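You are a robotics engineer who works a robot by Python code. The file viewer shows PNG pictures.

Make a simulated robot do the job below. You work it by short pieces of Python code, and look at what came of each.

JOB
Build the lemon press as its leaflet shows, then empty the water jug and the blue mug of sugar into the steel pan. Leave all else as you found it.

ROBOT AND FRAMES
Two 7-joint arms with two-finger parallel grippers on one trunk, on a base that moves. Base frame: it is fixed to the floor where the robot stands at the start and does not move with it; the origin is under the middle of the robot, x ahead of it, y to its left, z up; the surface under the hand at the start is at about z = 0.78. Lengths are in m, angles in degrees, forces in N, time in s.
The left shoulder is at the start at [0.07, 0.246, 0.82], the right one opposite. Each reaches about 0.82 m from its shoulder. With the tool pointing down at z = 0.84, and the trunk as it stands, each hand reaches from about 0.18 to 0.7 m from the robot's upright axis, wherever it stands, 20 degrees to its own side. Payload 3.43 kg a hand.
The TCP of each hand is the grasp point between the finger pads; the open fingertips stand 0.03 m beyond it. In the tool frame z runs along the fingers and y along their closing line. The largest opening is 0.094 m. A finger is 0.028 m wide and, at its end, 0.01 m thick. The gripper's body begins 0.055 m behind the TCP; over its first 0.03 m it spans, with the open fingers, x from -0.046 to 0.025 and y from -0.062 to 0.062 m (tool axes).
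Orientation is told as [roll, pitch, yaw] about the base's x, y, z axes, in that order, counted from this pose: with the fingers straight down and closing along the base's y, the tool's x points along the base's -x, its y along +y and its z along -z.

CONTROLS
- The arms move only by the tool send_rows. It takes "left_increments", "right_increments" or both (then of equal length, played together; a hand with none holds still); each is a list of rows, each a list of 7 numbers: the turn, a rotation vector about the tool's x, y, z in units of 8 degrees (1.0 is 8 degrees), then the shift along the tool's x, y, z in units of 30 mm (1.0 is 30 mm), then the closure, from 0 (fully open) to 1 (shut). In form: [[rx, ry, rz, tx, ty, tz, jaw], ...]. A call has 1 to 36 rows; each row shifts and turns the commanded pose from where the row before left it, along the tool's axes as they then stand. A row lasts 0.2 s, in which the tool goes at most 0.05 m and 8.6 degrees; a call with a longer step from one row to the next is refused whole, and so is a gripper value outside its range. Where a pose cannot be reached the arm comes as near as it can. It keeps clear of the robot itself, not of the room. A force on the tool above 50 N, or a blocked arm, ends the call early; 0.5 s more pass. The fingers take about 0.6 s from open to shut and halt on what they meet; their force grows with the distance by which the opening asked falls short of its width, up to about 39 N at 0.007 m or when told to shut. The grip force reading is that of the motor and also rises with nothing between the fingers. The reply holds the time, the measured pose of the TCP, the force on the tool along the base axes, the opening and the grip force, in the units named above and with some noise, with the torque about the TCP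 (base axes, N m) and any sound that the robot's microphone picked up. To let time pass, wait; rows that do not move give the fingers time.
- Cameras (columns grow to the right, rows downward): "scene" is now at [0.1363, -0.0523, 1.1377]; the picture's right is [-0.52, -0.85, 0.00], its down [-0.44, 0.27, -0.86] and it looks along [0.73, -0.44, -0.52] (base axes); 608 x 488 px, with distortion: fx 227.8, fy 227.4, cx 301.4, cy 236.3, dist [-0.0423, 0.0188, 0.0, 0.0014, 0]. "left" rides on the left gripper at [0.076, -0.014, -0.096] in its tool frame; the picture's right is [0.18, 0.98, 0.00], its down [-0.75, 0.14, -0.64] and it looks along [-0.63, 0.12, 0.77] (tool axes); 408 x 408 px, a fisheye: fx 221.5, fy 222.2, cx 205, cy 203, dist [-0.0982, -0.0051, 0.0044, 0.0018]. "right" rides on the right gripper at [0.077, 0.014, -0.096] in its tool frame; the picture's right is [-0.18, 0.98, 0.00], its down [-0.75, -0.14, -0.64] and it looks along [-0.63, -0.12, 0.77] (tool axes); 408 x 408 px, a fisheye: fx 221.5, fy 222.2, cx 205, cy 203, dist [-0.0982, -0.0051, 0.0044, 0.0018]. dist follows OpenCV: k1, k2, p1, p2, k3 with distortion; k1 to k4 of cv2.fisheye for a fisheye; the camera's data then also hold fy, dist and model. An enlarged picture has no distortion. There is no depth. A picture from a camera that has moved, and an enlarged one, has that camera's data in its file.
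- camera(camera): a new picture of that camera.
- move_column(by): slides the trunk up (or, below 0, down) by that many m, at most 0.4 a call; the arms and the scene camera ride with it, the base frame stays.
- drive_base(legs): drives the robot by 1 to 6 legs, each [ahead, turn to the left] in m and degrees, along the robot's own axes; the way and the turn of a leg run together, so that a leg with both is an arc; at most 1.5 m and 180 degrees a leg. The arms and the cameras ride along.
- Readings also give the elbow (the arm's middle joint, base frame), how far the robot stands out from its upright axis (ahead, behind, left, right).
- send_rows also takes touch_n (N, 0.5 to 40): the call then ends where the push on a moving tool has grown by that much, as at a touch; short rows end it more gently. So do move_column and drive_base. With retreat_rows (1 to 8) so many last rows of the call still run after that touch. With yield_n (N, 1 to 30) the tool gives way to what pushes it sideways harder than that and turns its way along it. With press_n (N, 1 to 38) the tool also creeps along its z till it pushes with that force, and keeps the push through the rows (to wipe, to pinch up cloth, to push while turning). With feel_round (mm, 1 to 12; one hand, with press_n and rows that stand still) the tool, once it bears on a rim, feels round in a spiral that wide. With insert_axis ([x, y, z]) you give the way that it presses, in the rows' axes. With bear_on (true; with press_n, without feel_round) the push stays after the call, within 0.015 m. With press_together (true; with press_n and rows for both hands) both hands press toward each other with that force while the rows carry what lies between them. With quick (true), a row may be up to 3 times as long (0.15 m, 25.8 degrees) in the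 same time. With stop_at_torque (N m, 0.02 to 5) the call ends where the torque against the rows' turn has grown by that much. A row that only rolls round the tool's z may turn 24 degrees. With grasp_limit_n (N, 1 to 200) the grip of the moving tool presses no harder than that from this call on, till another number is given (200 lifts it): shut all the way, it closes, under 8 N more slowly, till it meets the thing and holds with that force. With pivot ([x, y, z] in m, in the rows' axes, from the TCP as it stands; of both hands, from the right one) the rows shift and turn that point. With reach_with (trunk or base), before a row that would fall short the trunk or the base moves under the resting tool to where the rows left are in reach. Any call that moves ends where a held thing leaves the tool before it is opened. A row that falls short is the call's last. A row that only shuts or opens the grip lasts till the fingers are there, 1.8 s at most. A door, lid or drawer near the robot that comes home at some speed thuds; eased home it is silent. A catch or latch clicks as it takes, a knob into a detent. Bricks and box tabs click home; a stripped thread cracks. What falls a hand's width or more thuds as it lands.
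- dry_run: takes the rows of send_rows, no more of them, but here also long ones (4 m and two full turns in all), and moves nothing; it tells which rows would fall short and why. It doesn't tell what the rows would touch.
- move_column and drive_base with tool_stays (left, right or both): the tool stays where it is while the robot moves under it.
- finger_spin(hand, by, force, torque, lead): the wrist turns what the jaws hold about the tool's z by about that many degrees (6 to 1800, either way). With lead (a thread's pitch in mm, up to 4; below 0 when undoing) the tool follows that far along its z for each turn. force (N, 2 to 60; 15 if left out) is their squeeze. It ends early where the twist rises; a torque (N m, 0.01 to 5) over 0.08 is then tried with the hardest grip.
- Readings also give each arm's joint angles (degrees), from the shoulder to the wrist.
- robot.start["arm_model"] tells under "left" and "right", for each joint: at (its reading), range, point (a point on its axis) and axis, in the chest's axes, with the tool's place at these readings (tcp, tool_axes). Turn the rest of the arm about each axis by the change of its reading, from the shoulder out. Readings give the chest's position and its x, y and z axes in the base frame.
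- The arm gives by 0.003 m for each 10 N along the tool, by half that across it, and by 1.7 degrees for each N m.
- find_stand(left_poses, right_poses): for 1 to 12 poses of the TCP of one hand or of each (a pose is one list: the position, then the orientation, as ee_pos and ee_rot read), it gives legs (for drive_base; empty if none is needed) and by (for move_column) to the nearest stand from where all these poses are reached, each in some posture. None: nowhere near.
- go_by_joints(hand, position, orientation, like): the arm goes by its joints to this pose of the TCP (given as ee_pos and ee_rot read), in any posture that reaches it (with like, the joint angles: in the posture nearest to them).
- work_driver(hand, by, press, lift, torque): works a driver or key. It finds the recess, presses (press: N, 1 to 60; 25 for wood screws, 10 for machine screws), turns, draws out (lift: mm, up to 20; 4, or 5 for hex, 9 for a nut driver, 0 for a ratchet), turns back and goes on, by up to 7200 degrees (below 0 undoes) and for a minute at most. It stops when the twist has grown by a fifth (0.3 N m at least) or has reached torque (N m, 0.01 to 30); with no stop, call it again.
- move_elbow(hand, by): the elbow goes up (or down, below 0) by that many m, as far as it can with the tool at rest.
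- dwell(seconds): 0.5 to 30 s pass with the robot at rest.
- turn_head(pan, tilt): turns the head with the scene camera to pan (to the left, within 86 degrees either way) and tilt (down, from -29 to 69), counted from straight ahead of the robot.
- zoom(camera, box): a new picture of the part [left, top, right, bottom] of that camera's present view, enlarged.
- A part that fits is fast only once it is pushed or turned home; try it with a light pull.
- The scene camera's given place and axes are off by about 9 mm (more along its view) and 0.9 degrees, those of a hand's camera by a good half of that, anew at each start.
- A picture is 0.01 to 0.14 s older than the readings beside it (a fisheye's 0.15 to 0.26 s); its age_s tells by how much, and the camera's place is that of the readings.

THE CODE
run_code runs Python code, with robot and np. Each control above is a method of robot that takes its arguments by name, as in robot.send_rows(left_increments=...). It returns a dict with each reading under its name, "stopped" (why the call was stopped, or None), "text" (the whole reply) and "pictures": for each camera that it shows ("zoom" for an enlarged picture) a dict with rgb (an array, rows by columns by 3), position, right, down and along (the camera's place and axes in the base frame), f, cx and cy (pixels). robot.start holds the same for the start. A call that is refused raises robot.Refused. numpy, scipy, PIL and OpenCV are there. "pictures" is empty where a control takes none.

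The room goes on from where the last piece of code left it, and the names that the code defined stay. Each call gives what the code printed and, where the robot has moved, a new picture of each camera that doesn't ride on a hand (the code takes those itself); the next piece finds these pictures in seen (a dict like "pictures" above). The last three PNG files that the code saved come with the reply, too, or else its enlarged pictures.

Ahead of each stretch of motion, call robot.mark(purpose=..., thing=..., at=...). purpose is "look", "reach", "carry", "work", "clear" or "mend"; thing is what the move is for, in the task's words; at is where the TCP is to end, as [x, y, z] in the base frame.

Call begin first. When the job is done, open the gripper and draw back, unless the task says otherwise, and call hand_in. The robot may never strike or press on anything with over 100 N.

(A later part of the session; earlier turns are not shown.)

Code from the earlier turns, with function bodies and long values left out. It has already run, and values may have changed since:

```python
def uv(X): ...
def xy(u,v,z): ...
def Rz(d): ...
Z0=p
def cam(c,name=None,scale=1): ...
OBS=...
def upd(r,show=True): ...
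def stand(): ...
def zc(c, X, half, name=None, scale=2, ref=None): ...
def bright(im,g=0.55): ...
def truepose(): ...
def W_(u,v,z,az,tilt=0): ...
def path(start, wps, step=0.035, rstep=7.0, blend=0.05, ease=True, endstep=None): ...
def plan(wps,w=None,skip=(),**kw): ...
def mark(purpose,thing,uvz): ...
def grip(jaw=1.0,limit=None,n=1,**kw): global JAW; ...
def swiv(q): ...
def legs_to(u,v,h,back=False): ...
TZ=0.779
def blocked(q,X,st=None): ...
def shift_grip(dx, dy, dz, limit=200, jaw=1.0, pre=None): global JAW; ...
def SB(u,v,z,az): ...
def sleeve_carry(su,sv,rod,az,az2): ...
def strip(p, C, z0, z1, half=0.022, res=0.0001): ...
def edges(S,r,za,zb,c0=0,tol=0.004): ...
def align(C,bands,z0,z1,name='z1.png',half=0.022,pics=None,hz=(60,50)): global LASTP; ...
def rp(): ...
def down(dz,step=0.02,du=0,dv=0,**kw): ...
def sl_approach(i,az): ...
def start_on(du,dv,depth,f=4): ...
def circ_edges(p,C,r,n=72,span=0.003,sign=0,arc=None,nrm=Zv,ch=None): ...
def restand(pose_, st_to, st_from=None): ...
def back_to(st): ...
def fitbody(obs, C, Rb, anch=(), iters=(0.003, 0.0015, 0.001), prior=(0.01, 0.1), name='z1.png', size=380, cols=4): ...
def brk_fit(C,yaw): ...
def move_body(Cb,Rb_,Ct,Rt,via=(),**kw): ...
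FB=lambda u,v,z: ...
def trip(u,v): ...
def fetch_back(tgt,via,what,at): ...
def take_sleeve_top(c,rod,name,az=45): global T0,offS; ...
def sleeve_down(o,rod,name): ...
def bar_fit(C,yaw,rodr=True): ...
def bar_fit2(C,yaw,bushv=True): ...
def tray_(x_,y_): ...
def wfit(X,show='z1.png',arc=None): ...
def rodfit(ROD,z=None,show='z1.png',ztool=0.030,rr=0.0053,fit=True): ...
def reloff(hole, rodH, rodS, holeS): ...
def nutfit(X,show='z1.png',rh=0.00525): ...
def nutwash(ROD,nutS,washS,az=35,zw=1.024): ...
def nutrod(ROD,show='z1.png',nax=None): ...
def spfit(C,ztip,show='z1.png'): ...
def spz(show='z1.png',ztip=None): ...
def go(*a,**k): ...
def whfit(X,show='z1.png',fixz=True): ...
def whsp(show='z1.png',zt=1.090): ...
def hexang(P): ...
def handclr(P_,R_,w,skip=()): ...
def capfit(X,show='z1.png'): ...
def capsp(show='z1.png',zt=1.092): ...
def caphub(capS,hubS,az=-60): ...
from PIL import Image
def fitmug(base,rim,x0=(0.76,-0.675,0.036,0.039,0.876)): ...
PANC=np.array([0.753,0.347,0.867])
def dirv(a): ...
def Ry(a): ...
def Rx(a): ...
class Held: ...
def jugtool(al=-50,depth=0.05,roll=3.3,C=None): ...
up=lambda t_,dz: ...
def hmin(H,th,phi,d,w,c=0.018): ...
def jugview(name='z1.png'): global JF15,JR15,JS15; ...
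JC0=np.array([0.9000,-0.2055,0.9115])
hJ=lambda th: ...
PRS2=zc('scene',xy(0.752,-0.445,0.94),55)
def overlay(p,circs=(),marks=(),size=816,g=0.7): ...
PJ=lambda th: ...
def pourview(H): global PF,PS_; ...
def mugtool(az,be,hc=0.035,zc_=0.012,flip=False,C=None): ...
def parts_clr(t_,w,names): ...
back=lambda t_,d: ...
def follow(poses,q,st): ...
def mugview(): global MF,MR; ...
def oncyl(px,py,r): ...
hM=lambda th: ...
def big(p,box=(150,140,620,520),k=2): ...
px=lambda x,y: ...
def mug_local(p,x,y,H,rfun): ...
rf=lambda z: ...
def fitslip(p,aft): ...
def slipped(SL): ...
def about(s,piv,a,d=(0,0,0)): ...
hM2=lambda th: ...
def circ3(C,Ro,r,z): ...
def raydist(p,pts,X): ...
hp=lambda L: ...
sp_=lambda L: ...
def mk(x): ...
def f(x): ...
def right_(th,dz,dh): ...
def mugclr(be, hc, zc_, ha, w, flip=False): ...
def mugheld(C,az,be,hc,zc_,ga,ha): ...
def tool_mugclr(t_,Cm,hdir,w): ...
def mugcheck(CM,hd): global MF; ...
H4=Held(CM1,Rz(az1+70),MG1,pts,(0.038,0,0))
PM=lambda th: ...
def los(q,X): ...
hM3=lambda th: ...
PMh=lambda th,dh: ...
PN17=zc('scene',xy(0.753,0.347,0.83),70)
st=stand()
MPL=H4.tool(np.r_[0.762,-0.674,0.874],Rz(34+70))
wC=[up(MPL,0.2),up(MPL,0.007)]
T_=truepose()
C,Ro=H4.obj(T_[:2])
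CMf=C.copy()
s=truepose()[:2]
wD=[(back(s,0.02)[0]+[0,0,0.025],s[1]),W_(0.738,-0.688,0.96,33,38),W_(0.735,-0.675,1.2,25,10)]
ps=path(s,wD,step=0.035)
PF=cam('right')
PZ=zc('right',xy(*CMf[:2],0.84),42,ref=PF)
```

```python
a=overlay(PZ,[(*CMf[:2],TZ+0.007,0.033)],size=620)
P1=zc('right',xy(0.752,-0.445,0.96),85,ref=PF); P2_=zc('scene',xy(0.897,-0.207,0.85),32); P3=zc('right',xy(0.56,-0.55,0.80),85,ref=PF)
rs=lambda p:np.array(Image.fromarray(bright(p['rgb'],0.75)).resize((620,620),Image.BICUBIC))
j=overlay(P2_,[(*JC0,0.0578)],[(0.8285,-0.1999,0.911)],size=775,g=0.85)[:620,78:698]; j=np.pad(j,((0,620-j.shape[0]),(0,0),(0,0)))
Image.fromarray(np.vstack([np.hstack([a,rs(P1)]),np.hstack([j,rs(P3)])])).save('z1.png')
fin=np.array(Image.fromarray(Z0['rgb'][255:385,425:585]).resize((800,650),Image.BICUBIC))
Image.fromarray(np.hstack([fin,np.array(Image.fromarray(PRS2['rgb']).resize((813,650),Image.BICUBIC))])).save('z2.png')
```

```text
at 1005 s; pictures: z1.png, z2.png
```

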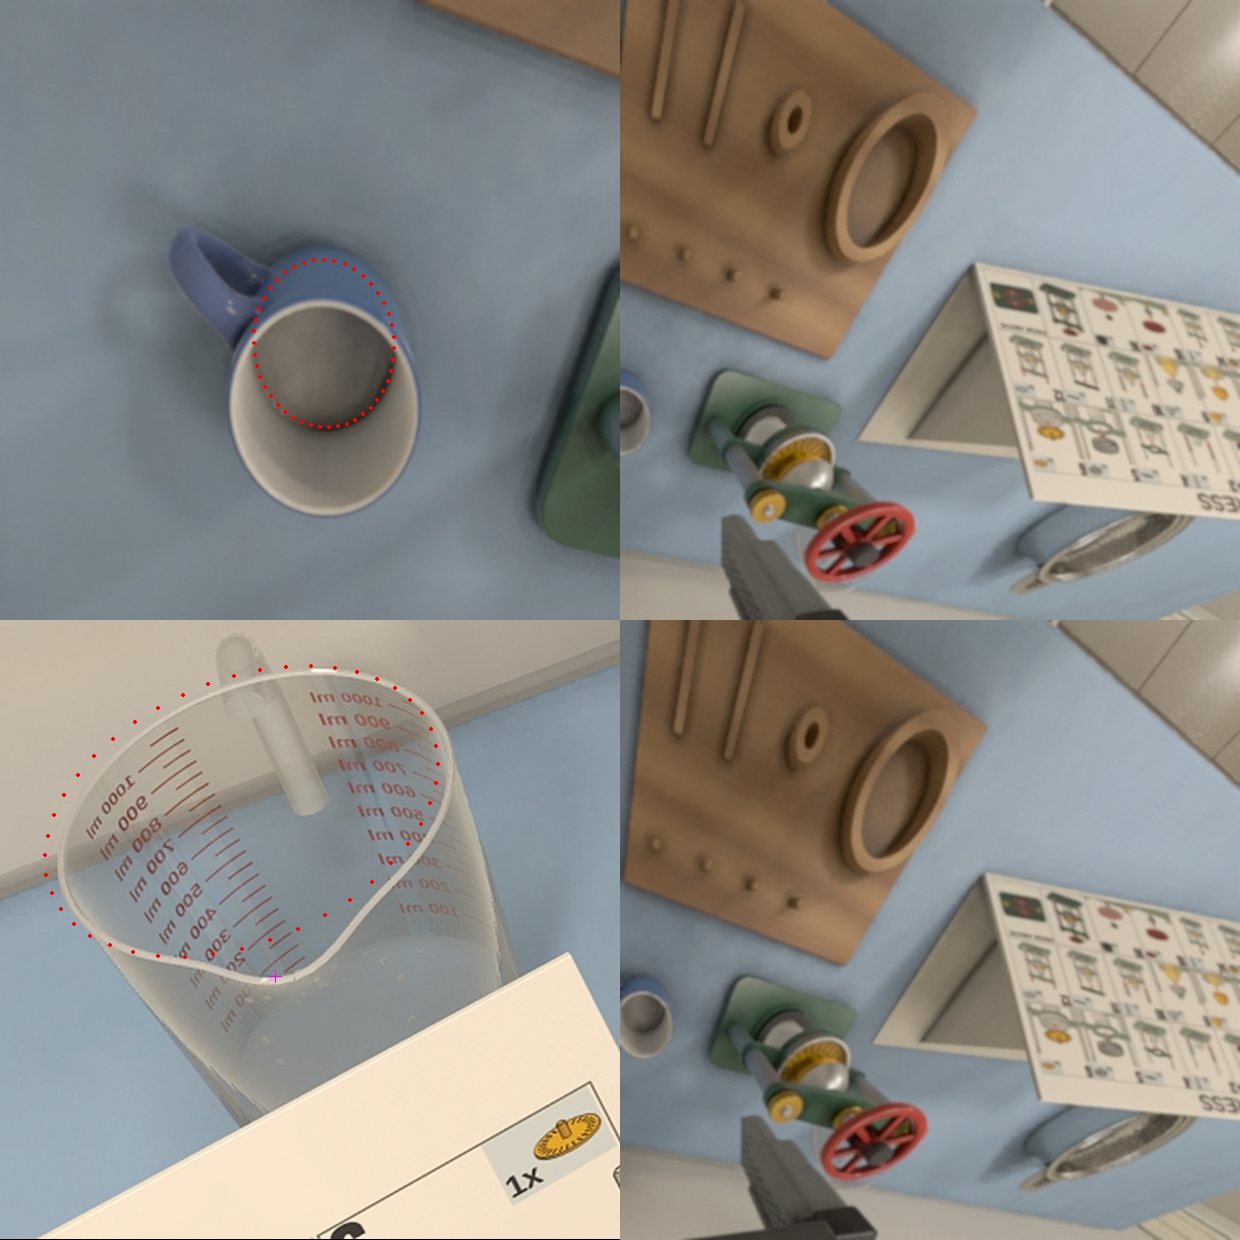

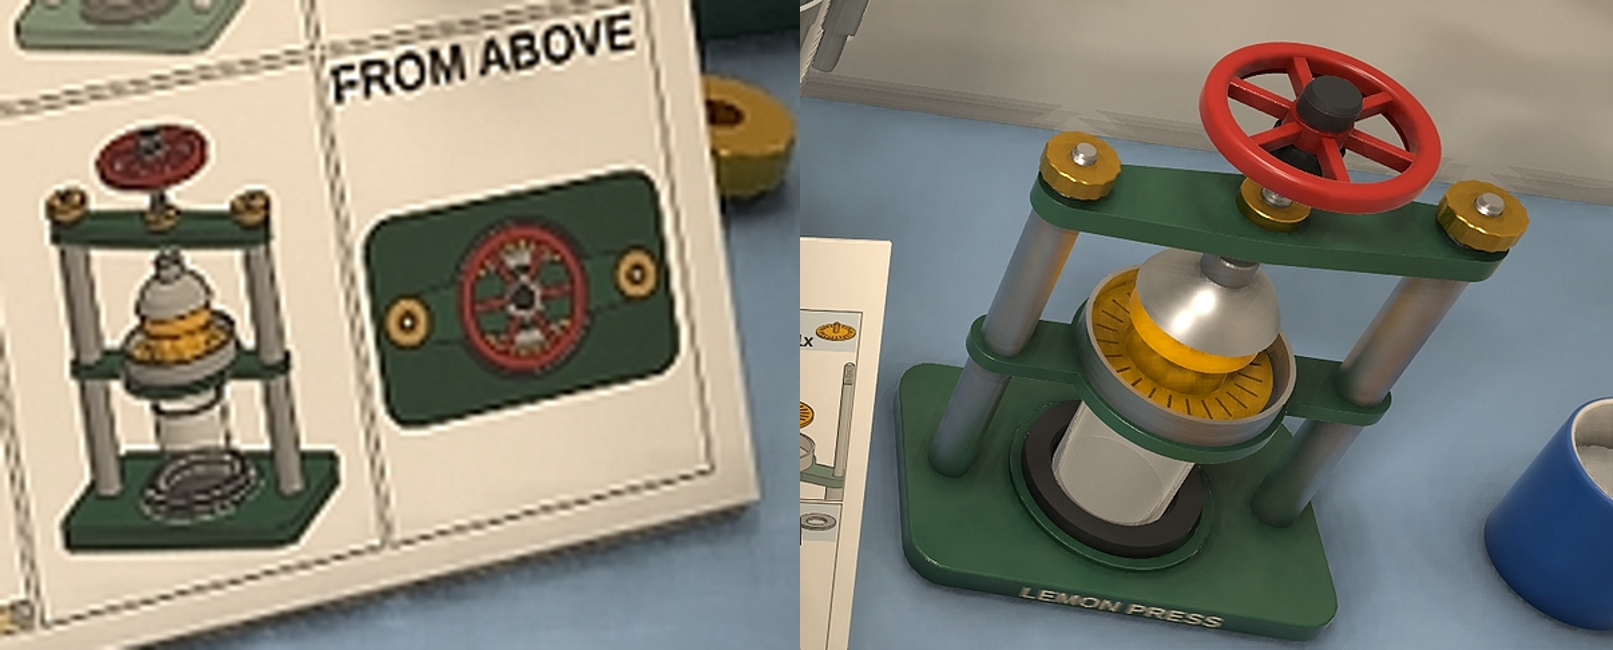

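Request:
hand_in()

```text
Handed in.
```

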